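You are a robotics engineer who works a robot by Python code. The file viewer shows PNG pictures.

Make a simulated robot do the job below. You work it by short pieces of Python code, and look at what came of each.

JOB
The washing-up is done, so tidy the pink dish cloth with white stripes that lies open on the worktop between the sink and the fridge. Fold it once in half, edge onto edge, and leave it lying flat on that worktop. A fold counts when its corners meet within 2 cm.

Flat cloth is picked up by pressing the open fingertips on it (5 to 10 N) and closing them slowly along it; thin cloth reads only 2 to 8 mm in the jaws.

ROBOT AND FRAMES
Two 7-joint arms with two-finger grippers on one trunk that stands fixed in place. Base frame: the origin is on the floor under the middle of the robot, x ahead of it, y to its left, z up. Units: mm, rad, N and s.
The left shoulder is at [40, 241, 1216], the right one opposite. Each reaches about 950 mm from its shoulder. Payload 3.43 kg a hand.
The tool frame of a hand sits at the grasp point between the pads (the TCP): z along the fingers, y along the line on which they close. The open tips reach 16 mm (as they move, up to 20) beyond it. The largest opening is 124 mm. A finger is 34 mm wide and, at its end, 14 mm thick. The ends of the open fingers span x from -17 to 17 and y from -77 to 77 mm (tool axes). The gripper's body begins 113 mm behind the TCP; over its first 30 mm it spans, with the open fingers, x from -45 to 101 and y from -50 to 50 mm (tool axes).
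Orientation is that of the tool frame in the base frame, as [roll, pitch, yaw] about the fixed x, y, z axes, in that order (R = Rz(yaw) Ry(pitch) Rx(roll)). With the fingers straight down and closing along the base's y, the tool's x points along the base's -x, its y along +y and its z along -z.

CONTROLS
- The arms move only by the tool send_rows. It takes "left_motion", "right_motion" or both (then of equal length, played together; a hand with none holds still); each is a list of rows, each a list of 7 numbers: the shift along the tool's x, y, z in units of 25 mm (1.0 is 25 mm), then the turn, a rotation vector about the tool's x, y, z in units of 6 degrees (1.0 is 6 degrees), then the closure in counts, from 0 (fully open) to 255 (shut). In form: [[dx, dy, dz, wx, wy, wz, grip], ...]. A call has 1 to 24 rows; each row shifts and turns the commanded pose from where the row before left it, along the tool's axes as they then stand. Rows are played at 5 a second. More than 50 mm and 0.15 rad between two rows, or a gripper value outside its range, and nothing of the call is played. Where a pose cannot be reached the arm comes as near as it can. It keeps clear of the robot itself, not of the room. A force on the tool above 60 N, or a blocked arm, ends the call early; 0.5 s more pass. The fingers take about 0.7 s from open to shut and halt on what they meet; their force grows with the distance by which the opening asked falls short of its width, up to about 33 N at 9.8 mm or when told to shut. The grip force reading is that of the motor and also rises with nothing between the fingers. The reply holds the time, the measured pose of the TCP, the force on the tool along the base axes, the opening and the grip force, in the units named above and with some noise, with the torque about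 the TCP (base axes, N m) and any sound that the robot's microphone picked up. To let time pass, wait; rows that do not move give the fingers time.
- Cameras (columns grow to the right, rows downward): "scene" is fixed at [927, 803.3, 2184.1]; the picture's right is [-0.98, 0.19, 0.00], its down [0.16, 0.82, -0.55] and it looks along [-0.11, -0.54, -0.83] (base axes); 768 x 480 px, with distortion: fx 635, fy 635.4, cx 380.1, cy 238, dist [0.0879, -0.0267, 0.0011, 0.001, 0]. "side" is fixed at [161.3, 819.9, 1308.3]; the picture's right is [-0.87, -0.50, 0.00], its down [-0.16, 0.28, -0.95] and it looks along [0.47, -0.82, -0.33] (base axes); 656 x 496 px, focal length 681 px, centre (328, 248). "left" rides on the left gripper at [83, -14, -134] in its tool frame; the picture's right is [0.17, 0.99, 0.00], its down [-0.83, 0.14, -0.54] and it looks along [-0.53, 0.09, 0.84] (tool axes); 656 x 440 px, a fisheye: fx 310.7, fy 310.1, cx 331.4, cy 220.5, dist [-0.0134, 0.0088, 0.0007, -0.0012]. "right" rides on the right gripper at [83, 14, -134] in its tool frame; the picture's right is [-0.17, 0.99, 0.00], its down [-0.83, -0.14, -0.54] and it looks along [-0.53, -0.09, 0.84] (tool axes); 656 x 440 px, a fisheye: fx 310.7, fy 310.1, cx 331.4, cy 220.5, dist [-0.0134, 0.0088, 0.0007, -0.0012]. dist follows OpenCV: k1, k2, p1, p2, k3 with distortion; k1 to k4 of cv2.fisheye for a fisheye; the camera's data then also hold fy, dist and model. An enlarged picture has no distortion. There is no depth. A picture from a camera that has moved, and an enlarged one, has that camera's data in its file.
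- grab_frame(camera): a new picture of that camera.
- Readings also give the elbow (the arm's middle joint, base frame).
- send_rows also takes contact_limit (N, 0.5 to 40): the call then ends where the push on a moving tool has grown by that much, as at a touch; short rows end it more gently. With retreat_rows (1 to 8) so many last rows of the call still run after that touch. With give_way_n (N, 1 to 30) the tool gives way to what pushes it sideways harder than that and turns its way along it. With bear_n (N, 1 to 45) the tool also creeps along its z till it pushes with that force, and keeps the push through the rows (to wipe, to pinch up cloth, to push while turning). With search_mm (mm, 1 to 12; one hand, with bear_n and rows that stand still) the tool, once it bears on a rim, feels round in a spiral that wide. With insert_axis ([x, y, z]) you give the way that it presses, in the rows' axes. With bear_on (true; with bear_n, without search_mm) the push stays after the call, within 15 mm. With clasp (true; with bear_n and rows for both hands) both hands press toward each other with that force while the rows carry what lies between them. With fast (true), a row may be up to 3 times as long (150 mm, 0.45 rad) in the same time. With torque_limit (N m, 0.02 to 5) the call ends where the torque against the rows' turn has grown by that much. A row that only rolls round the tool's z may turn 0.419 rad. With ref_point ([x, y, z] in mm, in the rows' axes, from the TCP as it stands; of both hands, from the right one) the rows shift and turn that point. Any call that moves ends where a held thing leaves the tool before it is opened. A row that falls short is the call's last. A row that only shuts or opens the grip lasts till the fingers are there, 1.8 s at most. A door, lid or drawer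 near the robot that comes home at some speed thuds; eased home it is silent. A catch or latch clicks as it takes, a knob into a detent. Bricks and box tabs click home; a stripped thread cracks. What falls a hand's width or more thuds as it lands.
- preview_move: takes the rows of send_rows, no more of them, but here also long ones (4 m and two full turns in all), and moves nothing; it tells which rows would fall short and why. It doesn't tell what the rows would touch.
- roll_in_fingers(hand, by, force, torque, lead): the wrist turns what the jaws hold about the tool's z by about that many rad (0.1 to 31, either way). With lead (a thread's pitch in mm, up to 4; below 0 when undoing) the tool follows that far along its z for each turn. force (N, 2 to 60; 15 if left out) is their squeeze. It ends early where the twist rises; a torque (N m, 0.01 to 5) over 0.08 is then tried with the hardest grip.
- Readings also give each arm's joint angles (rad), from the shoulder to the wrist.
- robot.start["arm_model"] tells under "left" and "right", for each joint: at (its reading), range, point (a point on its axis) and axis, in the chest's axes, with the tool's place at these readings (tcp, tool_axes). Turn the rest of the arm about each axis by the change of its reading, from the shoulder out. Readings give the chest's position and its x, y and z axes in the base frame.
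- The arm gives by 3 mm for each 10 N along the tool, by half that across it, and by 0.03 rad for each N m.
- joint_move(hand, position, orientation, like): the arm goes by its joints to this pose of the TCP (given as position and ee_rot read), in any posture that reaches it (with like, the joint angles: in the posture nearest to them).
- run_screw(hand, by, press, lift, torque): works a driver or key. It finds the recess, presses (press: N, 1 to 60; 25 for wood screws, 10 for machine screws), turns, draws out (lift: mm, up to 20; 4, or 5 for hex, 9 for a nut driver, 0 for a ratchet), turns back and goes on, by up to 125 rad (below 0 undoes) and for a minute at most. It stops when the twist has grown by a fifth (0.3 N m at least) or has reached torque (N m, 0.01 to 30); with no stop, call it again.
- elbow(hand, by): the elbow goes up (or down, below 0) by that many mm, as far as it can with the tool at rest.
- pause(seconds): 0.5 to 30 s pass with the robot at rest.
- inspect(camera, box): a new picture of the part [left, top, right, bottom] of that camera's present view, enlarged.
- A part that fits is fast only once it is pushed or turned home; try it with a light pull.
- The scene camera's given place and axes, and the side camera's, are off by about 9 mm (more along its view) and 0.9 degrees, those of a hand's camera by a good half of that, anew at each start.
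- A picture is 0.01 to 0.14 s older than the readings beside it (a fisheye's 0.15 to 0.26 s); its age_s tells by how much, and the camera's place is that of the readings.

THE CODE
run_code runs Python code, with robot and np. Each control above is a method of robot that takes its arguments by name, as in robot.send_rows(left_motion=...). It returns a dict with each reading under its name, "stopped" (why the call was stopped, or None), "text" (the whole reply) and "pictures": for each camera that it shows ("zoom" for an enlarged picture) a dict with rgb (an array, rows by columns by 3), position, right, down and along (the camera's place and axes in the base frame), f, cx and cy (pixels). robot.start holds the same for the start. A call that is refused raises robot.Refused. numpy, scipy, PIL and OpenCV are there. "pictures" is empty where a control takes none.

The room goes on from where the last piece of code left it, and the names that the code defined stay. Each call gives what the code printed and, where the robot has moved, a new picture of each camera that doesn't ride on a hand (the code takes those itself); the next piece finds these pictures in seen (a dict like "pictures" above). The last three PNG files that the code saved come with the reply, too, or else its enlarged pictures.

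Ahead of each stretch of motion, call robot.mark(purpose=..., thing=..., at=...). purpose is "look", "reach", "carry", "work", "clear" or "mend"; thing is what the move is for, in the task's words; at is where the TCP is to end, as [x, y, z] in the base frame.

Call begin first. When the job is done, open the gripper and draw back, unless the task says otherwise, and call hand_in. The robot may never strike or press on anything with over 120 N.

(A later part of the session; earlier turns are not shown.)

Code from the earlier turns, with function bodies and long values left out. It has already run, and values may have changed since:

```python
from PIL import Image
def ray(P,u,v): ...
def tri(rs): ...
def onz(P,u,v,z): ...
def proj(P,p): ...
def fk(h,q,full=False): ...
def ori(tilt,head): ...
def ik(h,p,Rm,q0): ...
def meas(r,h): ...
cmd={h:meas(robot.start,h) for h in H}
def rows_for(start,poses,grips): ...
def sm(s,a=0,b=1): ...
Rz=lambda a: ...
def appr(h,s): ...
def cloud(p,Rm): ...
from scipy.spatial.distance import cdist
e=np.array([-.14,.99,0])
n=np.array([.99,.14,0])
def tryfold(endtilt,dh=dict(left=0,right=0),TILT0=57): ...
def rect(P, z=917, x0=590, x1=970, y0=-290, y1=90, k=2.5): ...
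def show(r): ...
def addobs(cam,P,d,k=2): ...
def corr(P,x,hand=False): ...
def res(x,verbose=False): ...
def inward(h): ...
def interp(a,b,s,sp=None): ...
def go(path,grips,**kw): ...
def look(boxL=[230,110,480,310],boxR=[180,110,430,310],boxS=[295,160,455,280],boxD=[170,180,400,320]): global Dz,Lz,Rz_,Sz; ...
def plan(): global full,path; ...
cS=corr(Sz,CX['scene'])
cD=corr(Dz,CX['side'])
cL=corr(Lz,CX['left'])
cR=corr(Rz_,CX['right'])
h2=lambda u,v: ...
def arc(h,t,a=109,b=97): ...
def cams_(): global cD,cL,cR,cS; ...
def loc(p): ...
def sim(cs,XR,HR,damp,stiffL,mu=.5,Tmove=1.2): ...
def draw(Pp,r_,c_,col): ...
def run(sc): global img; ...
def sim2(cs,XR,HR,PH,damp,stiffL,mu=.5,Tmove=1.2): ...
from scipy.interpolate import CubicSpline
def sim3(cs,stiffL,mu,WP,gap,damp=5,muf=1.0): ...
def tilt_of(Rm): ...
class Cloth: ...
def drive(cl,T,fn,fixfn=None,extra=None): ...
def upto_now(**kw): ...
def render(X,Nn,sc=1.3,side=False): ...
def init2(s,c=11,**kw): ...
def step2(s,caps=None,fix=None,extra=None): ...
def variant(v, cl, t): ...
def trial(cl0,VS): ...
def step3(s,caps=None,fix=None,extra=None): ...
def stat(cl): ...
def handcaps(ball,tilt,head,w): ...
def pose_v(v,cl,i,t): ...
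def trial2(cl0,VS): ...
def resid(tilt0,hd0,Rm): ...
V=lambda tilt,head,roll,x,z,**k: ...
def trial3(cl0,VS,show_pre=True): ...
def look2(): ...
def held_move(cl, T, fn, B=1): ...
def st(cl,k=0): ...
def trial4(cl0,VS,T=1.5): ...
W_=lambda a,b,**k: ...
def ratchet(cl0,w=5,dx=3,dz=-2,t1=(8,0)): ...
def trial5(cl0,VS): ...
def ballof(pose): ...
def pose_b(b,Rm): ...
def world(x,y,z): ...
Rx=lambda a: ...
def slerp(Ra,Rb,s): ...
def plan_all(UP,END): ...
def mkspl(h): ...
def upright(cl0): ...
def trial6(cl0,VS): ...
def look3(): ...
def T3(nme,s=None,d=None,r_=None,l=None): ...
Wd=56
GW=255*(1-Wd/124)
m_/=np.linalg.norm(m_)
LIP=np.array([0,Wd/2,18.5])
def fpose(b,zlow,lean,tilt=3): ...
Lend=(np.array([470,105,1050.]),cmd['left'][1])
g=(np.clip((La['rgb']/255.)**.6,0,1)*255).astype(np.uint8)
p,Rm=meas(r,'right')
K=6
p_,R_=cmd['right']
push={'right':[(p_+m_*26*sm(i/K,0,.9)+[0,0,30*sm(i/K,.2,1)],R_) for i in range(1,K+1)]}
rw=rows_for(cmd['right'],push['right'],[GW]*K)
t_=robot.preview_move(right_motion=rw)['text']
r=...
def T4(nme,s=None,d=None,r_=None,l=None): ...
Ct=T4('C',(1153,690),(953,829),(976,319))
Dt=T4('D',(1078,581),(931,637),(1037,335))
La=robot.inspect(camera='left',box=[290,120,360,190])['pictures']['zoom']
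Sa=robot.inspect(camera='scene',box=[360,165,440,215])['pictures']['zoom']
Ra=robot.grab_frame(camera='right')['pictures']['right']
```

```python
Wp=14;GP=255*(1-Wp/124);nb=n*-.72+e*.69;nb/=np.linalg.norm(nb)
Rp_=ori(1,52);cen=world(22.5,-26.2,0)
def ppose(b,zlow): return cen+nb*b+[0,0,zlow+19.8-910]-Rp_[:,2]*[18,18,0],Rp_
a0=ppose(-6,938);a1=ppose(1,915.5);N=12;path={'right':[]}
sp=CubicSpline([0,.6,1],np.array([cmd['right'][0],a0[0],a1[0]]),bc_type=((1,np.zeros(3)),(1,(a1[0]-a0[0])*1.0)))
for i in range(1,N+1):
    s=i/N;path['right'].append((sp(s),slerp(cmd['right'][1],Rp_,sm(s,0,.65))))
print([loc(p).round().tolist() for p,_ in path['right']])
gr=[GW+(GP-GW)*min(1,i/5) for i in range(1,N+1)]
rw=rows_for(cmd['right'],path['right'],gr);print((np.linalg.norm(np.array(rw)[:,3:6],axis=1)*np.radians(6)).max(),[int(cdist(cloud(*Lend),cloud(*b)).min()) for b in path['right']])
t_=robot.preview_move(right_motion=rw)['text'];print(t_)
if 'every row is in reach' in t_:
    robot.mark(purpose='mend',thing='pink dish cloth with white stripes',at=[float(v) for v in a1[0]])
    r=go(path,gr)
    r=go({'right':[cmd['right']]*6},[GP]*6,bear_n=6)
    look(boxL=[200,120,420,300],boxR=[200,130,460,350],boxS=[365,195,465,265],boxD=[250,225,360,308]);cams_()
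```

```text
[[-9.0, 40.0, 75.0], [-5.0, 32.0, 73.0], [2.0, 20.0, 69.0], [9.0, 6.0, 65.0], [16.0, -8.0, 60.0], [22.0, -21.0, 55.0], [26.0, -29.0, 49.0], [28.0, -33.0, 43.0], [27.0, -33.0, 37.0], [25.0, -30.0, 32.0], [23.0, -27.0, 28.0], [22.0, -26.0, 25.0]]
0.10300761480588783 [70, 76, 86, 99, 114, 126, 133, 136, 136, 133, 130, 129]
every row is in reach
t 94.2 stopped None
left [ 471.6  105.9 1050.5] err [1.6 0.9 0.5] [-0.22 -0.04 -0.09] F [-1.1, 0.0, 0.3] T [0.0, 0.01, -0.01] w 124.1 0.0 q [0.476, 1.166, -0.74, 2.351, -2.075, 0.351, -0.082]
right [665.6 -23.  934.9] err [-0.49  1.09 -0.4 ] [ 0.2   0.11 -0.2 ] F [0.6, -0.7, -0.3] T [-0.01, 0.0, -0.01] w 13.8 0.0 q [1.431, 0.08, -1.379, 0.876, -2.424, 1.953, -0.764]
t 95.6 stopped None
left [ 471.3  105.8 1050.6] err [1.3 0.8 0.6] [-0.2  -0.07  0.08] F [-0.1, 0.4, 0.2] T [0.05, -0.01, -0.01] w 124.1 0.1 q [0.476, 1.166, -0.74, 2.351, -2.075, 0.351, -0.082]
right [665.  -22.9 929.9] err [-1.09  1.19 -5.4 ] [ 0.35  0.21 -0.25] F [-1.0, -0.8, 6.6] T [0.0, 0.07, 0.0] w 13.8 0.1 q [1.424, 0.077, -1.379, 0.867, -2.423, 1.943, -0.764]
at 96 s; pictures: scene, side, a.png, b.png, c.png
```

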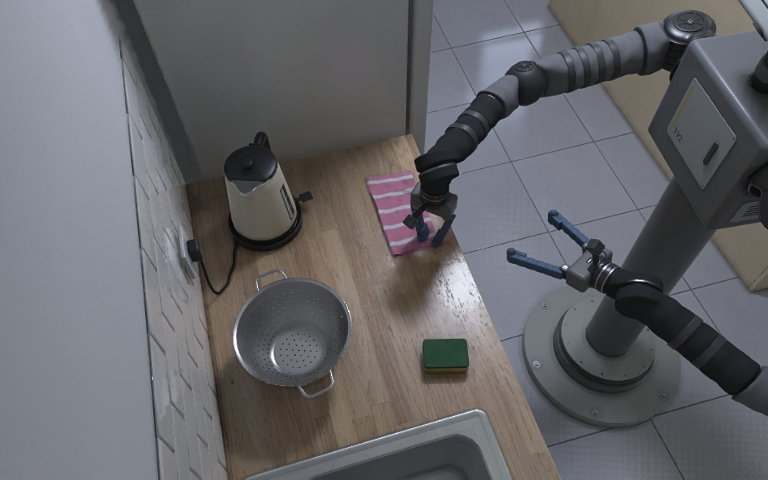

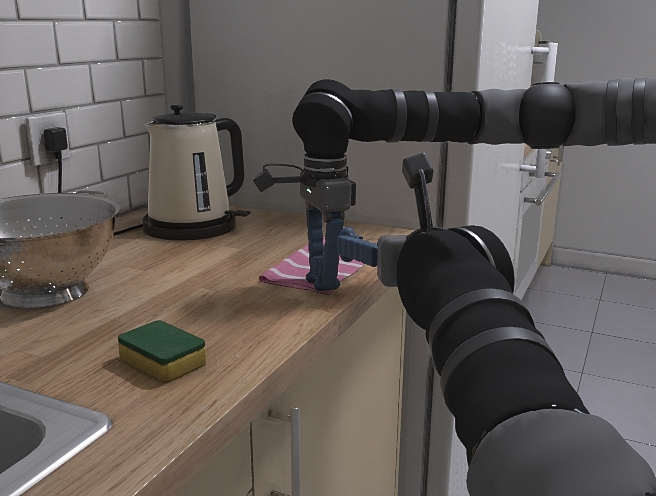

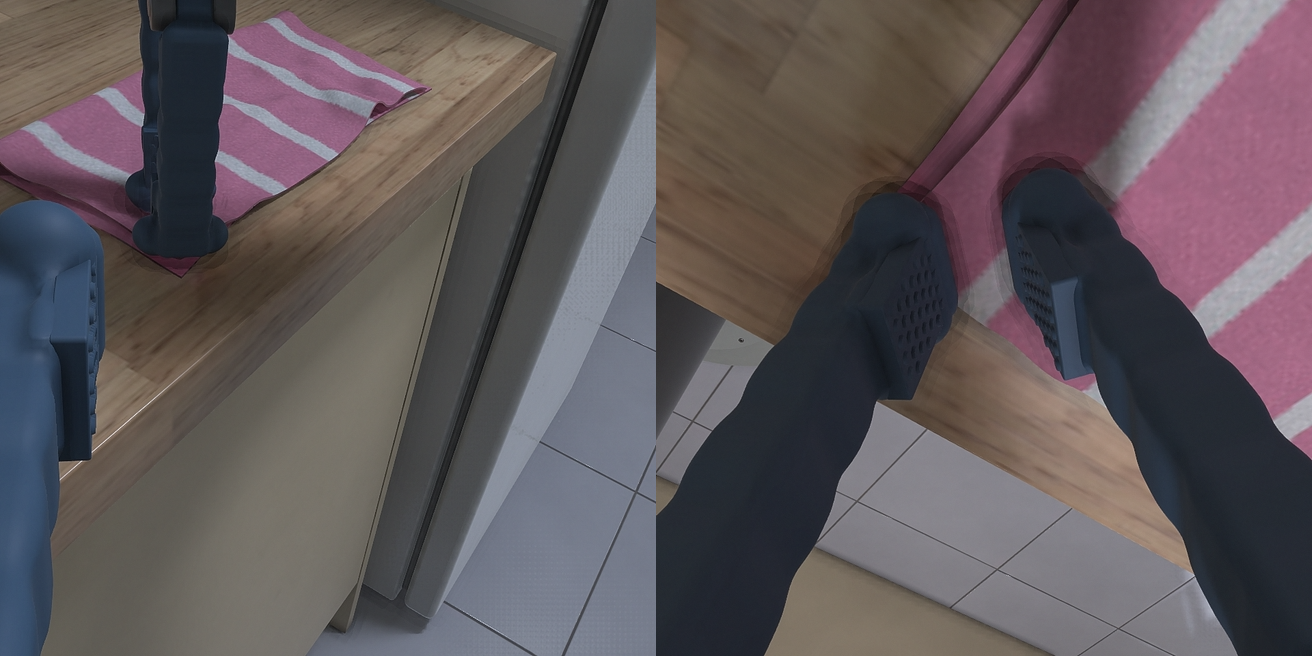

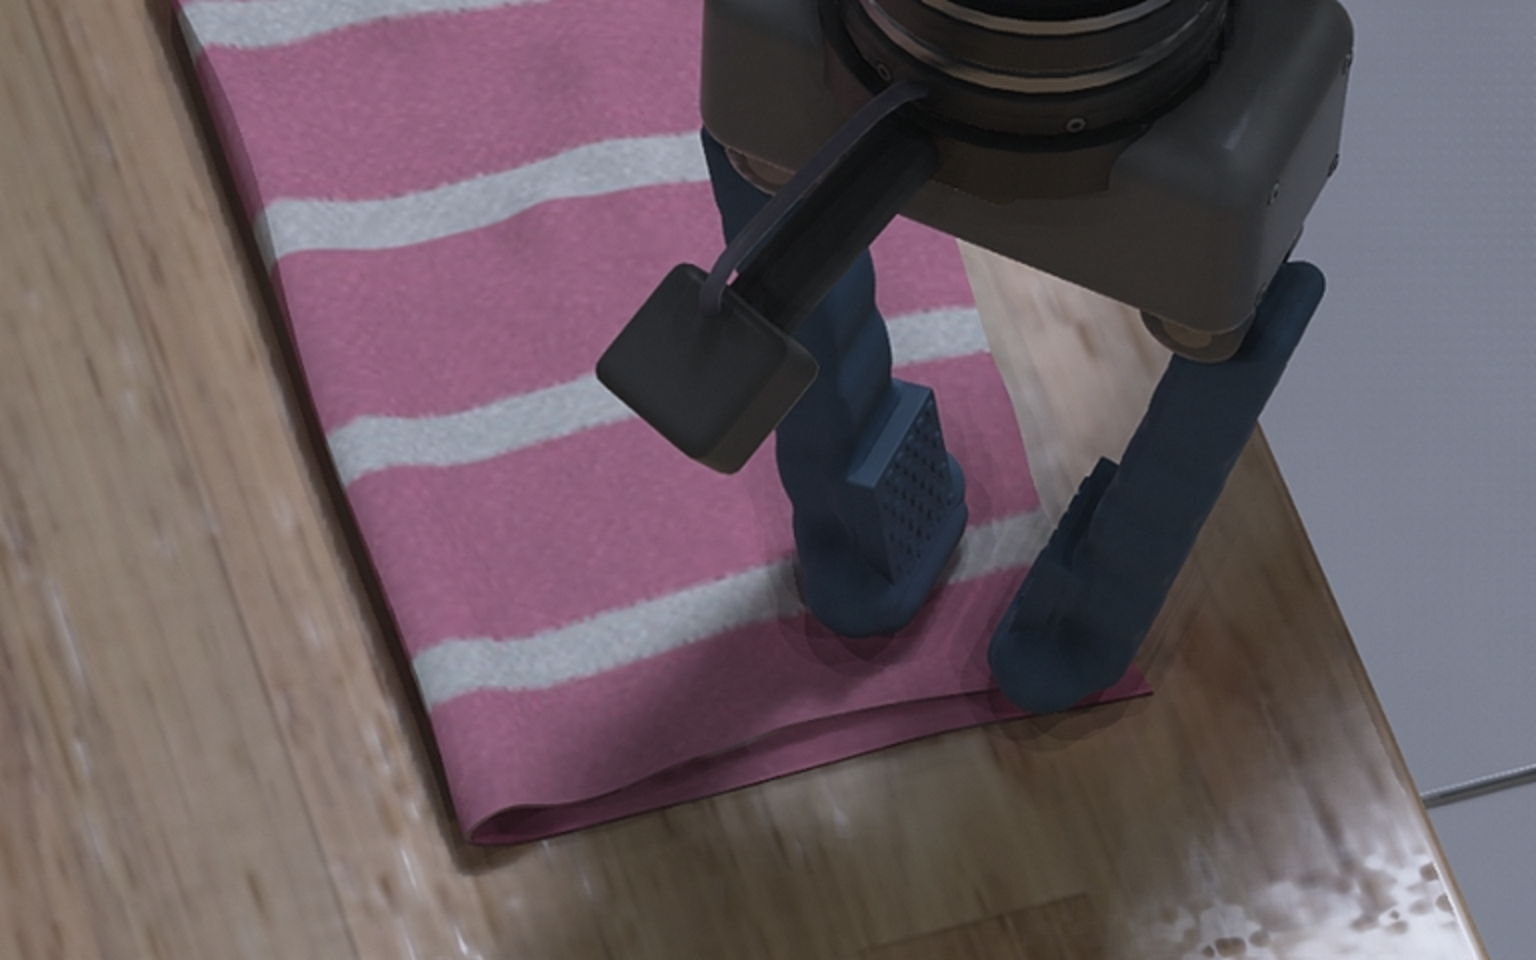

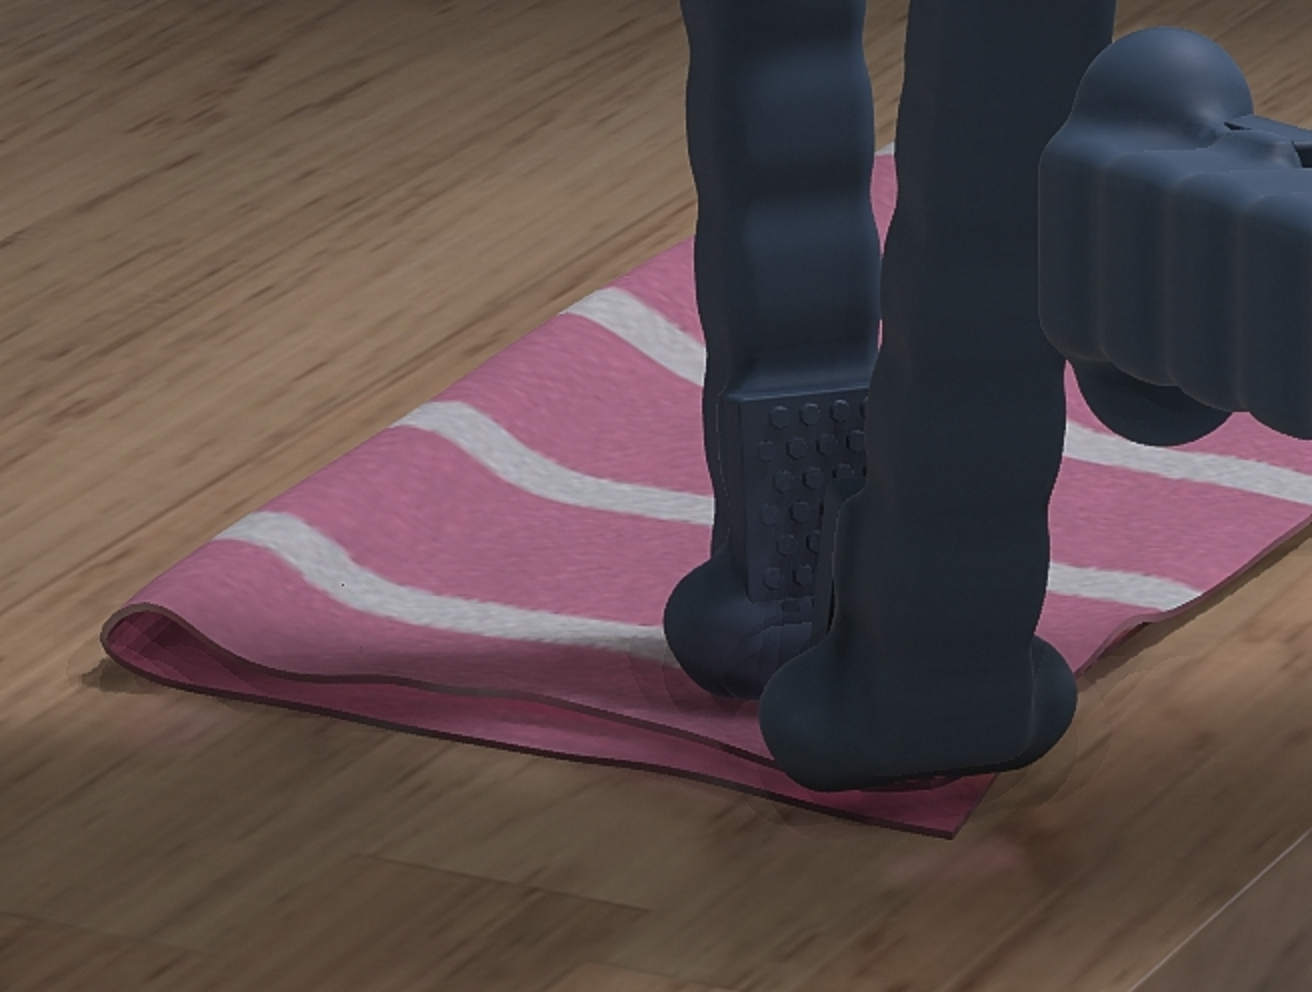

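```python
robot.pause(seconds=2)
cmd['right']=(cmd['right'][0]*[1,1,0]+[0,0,928.3],cmd['right'][1])
N=9;p_,R_=cmd['right']
path={'right':[(p_+[0,0,48*sm(i/N,0,.8)]-e*75*sm(i/N,.25,1)-n*10*sm(i/N,.25,1),slerp(R_,ori(1,35),sm(i/N,.25,1))) for i in range(1,N+1)]}
rw=rows_for(cmd['right'],path['right'],[GP]*N);t_=robot.preview_move(right_motion=rw)['text'];print(t_)
if 'every row is in reach' in t_:
    robot.mark(purpose='clear',thing='pink dish cloth with white stripes',at=[float(v) for v in path['right'][-1][0]])
    r=go(path,[GP]*N);look(boxL=[220,120,380,260],boxR=[150,130,500,350],boxS=[365,195,465,265],boxD=[250,225,360,308]);cams_()
```

```text
every row is in reach
t 100.0 stopped None
left [ 471.6  105.9 1050.4] err [1.6 0.9 0.4] [-0.22 -0.04 -0.09] F [-0.1, 0.3, -0.8] T [0.07, 0.01, -0.02] w 124.1 0.1 q [0.476, 1.166, -0.74, 2.351, -2.075, 0.351, -0.082]
right [665.9 -99.1 974. ] err [-0.79  0.64 -2.3 ] [ 0.25 -0.   -0.22] F [-0.5, 0.4, 0.6] T [0.0, 0.01, 0.02] w 13.8 0.0 q [1.478, 0.265, -1.367, 1.04, -2.423, 2.042, -0.534]
at 100 s; pictures: scene, side, a.png, b.png, c.png
```

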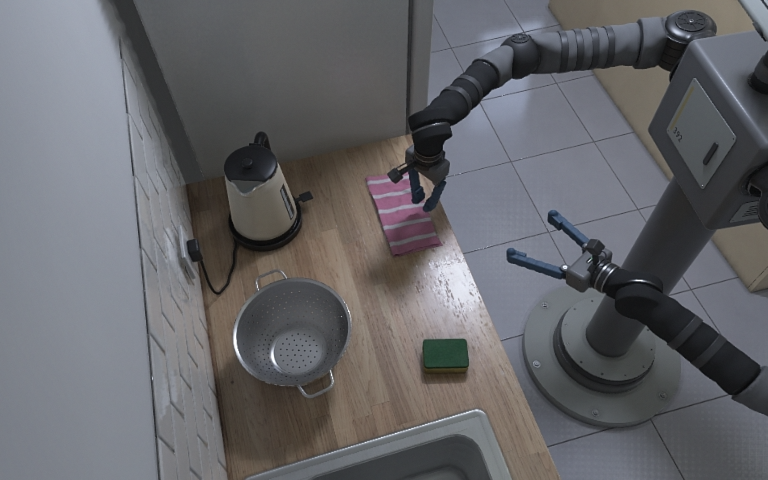

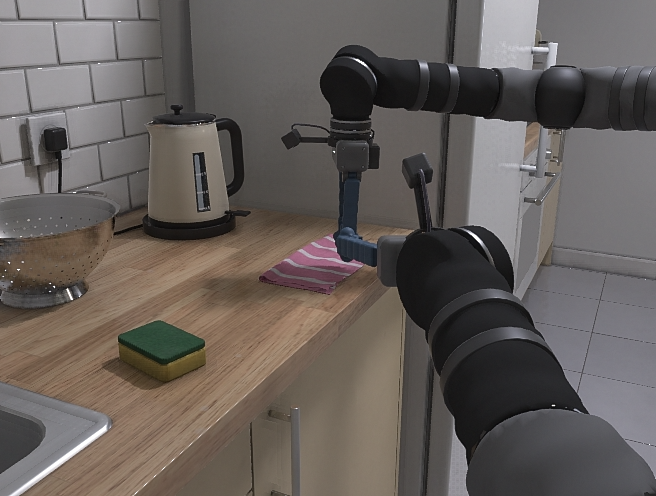

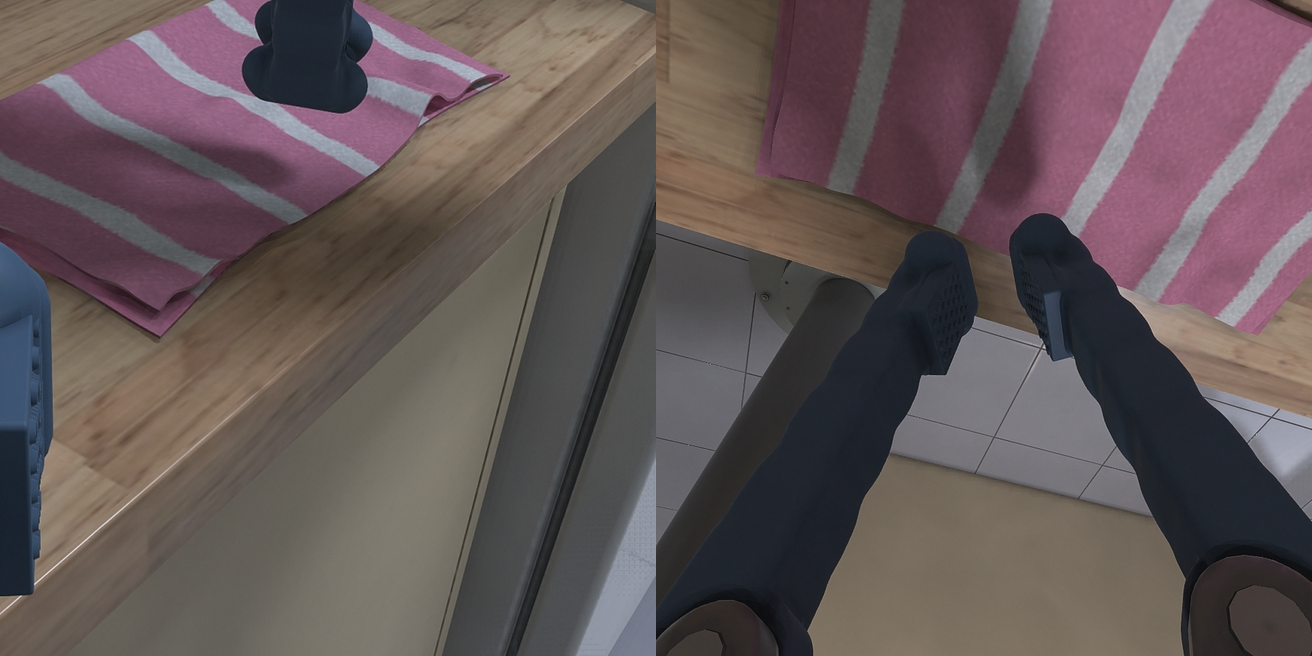

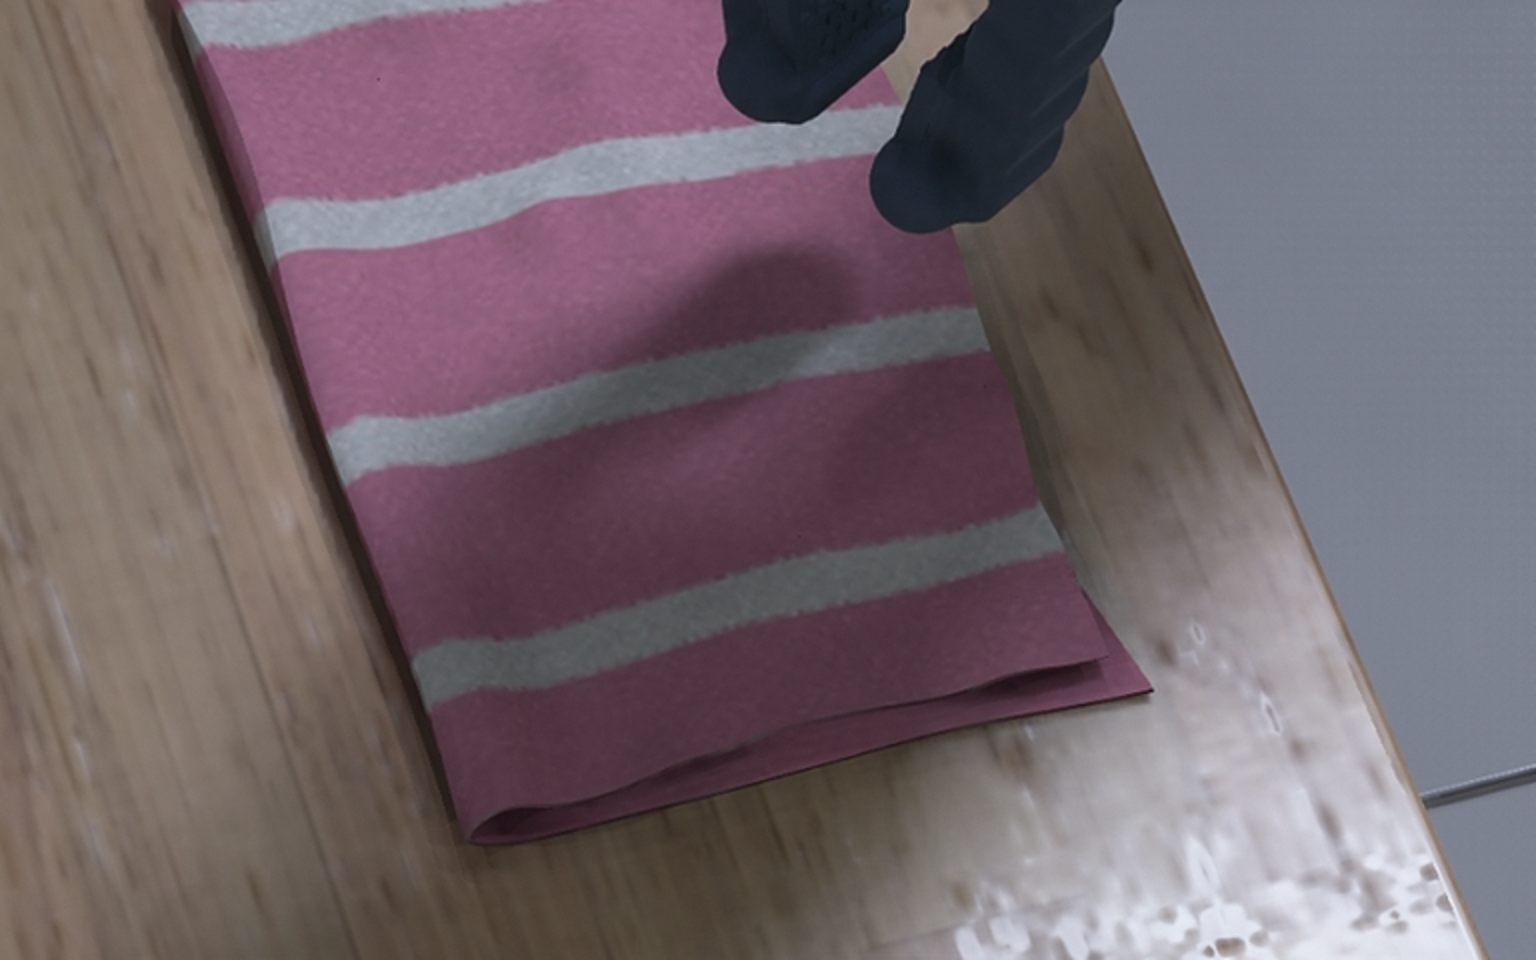

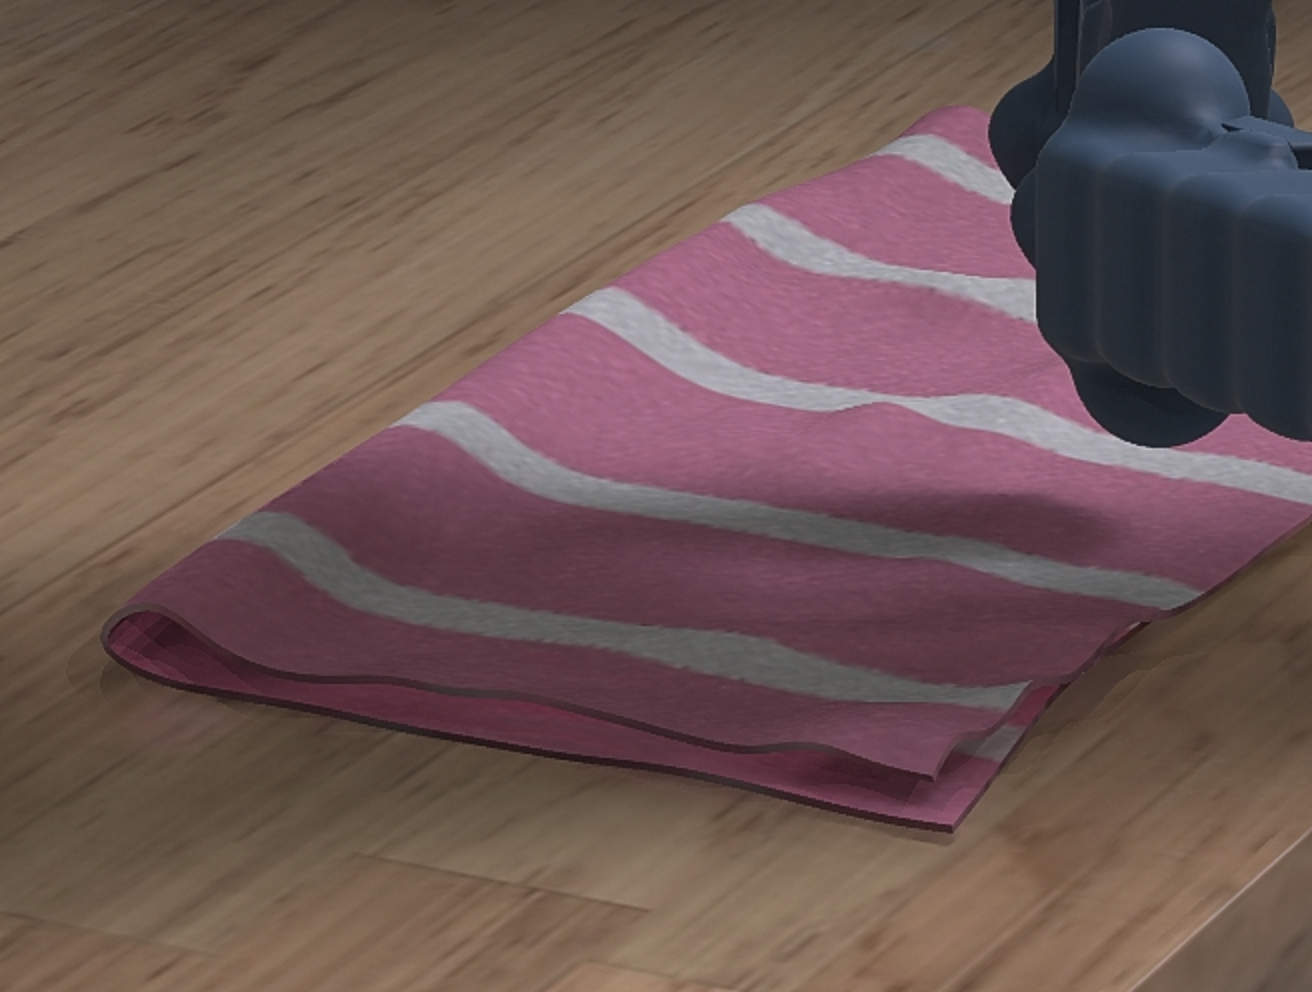

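```python
Ct=T4('C',(1153,690),(953,829),None,(160,336));Dt=T4('D',(1107,657),(935,777),None,(159,311));print('left gap',np.linalg.norm(Ct-Dt),Dt-Ct)
T4('hump',None,None,(1164,303),(433,94));T4('hump stripe',None,None,(1156,301),(431,96))
La=robot.inspect(camera='left',box=[300,125,355,175])['pictures']['zoom'];Ra=robot.inspect(camera='right',box=[370,200,480,300])['pictures']['zoom']
Image.fromarray(np.hstack([La['rgb'],Ra['rgb']])).save('a.png')
```

```text
C [-0.65  0.95  0.54] [0.0, 0.3, 0.3]
D [ 5.09 -6.43  3.57] [0.2, 0.5, 0.6]
left gap 9.831470444021654 [ 6.72 -6.5   3.03]
hump [  -3.61 -183.7    14.02] [2.2, 2.2]
hump stripe [  -4.   -180.07   14.37] [1.7, 1.7]
at 100 s; pictures: a.png
```

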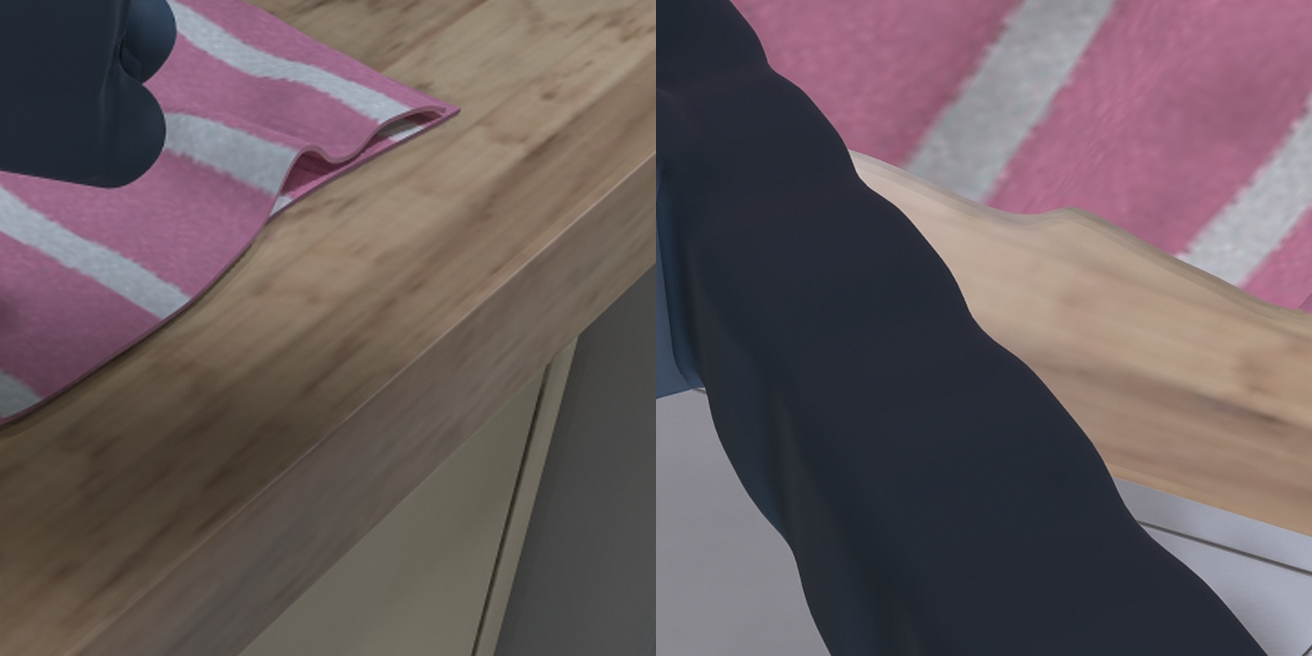

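```python
cmd['right']=(cmd['right'][0]+[0,0,-1.7],cmd['right'][1])
R1=ori(1,10);tg=world(10,-168.5,25.);N=11;p_,R_=cmd['right']
path={'right':[(p_+(tg-p_)*[sm(i/N,0,.65),sm(i/N,0,.65),sm(i/N,.3,1)],slerp(R_,R1,sm(i/N,0,.65))) for i in range(1,N+1)]}
rw=rows_for(cmd['right'],path['right'],[GP]*N);t_=robot.preview_move(right_motion=rw)['text'];print(t_)
if 'every row is in reach' in t_:
    robot.mark(purpose='work',thing='pink dish cloth with white stripes',at=[float(v) for v in tg])
    r=go(path,[GP]*N)
    r=go({'right':[cmd['right']]*8},[GP]*8,bear_n=5)
    look(boxL=[220,120,380,260],boxR=[200,130,500,350],boxS=[355,160,455,235],boxD=[270,215,390,308]);cams_()
```

```text
every row is in reach
t 102.6 stopped None
left [ 471.6  105.8 1050.4] err [1.6 0.8 0.4] [-0.22 -0.04 -0.09] F [0.0, 0.4, 0.2] T [-0.01, 0.03, -0.01] w 124.1 0.1 q [0.476, 1.166, -0.74, 2.351, -2.075, 0.351, -0.082]
right [ 674.6 -167.3  935.4] err [-0.04 -0.25  0.4 ] [ 0.01  0.14 -0.09] F [-0.1, -0.1, -0.9] T [-0.01, -0.02, 0.0] w 13.8 0.1 q [1.396, 0.372, -1.325, 1.056, -2.47, 2.0, -0.18]
t 104.4 stopped None
left [ 471.4  105.9 1050.5] err [1.4 0.9 0.5] [-0.27 -0.08  0.08] F [-0.7, -0.1, -0.2] T [0.01, 0.01, 0.0] w 124.1 0.0 q [0.476, 1.166, -0.74, 2.351, -2.075, 0.351, -0.082]
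right [ 674. -166.  930.] err [-0.64  1.05 -5.  ] [ 0.01  0.14 -0.09] F [-0.8, -0.5, 4.3] T [-0.03, 0.0, -0.01] w 13.8 0.1 q [1.388, 0.37, -1.325, 1.052, -2.47, 1.988, -0.176]
at 104 s; pictures: scene, side, a.png, b.png, c.png
```

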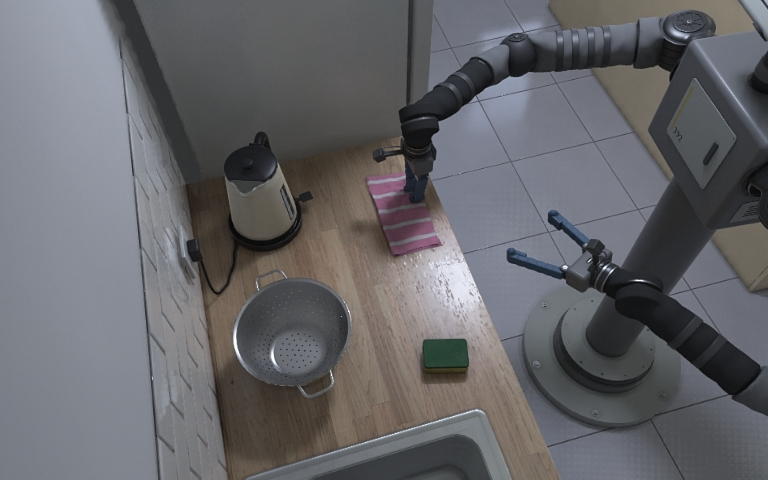

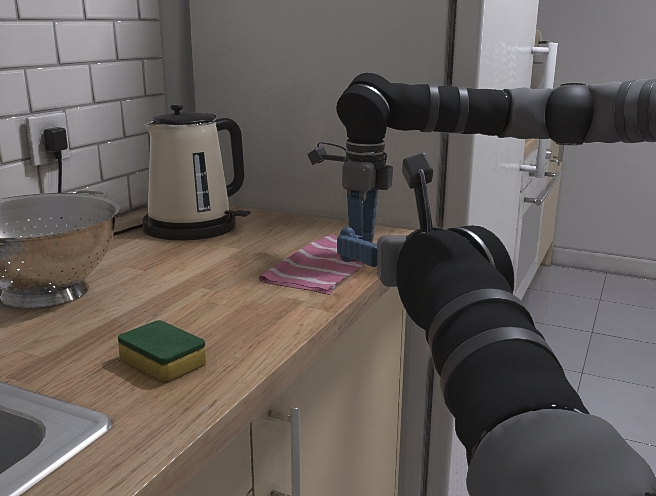

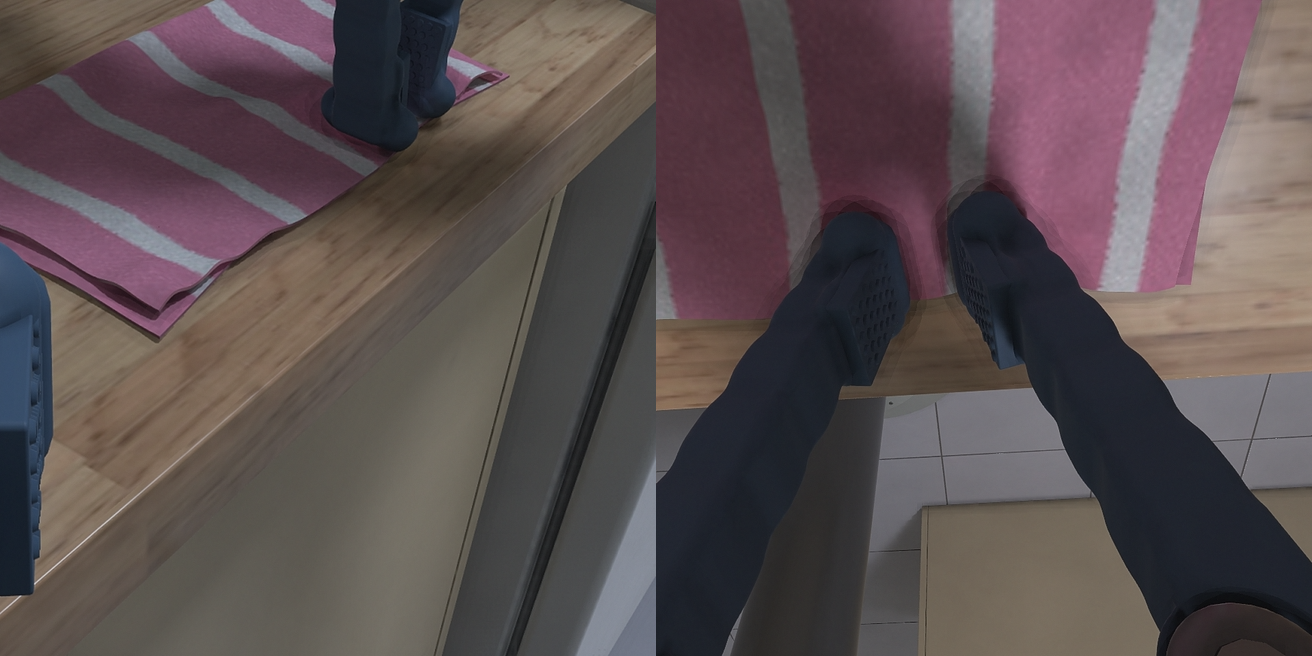

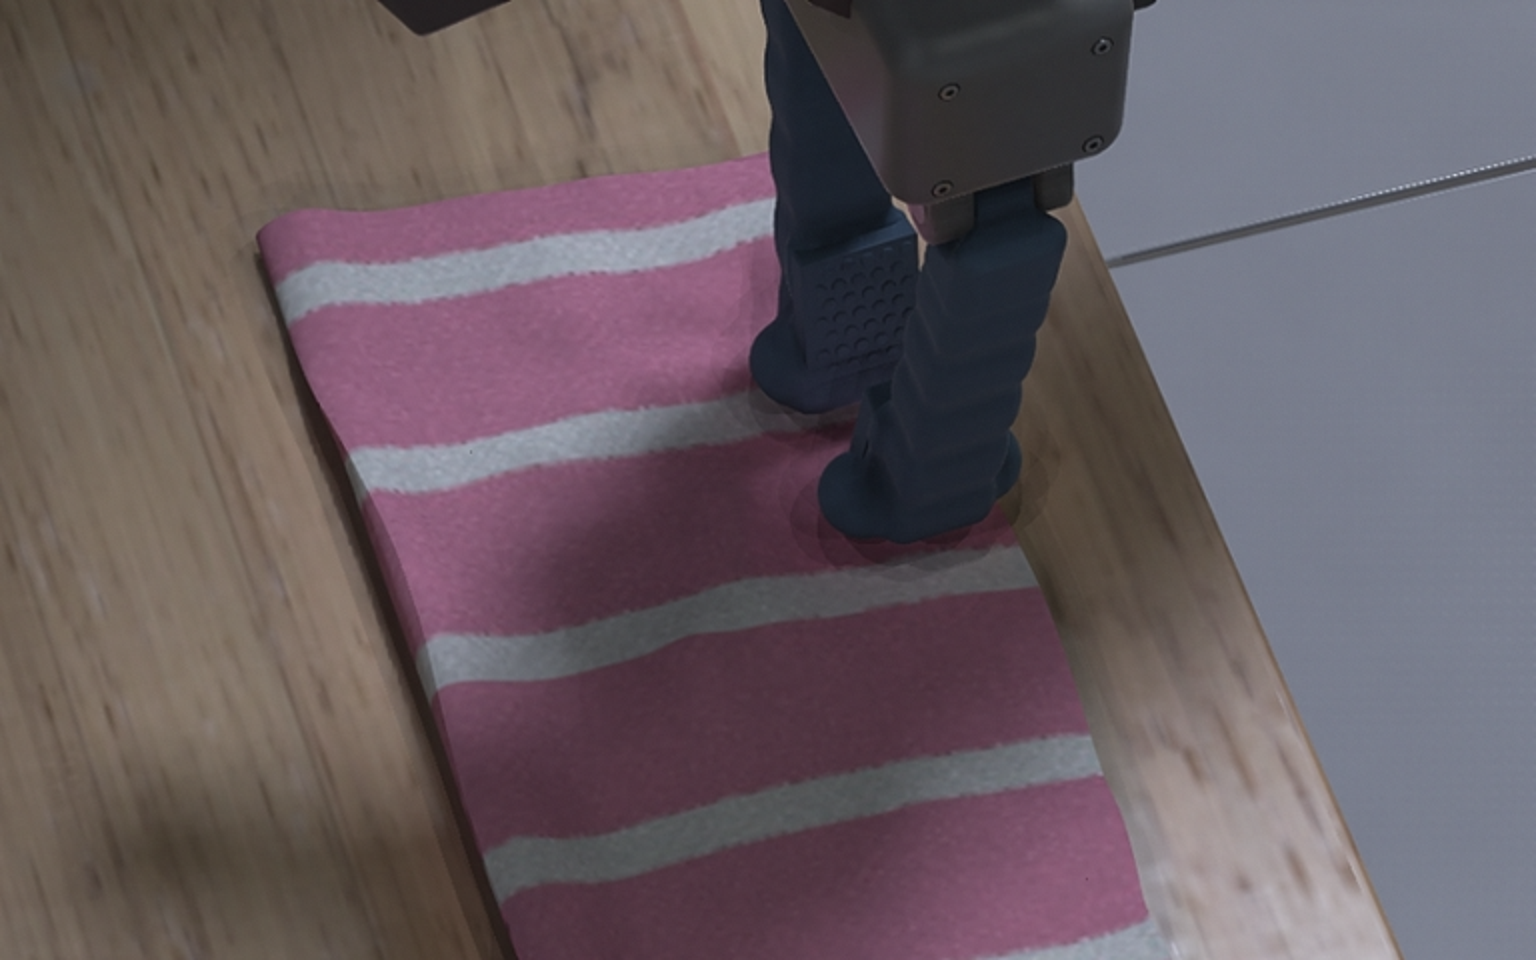

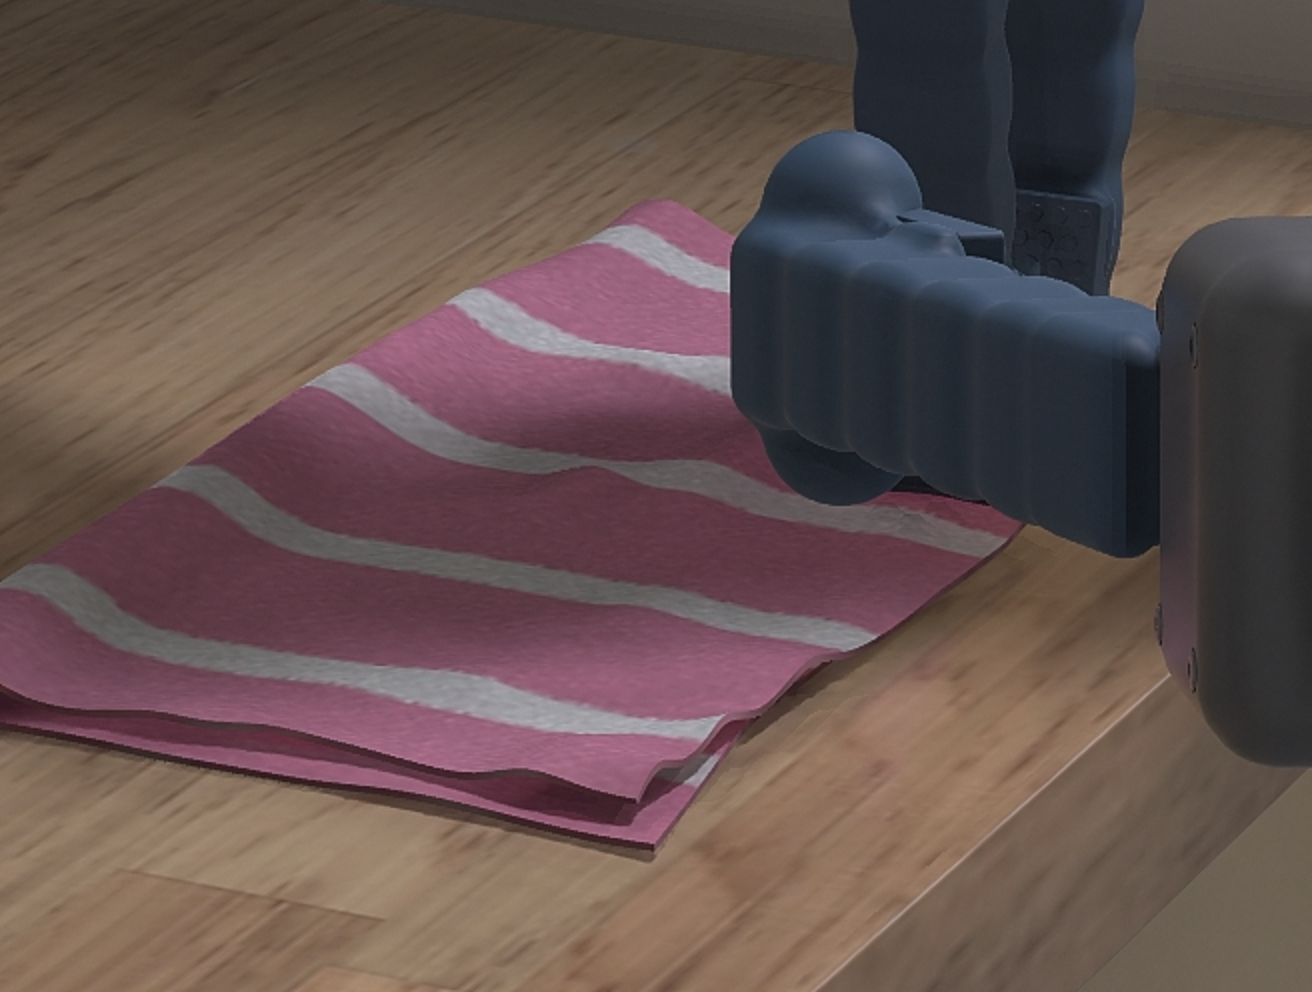

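```python
cmd['right']=(cmd['right'][0]*[1,1,0]+[0,0,928.8],cmd['right'][1])
N=14;p_,R_=cmd['right'];tg=np.array([500,-170,1070.])
path={'right':[(p_+(tg-p_)*[sm(i/N,.15,1),sm(i/N,.15,1),sm(i/N,0,.85)],R_) for i in range(1,N+1)]}
gr=[GP*(1-sm(i/N,.3,.9)) for i in range(1,N+1)]
rw=rows_for(cmd['right'],path['right'],gr);t_=robot.preview_move(right_motion=rw)['text'];print(t_)
if 'every row is in reach' in t_:
    robot.mark(purpose='clear',thing='pink dish cloth with white stripes',at=[float(v) for v in tg])
    r=go(path,gr)
    robot.pause(seconds=2)
    look(boxL=[190,110,370,250],boxR=[180,20,480,220],boxS=[350,160,460,262],boxD=[240,215,400,308]);cams_()
```

```text
every row is in reach
t 107.8 stopped None
left [ 471.6  105.9 1050.5] err [1.6 0.9 0.5] [-0.27 -0.08  0.02] F [-0.4, -1.0, 0.2] T [0.02, 0.01, 0.03] w 124.1 0.0 q [0.476, 1.166, -0.74, 2.351, -2.075, 0.351, -0.082]
right [ 498.6 -168.4 1069.4] err [-1.4  1.6 -0.6] [ 0.14  0.05 -0.09] F [0.1, 0.0, -0.3] T [0.01, 0.03, -0.02] w 122.7 0.0 q [1.55, 0.693, -1.265, 1.852, -2.381, 2.335, 0.126]
at 110 s; pictures: scene, side, a.png, b.png, c.png
```

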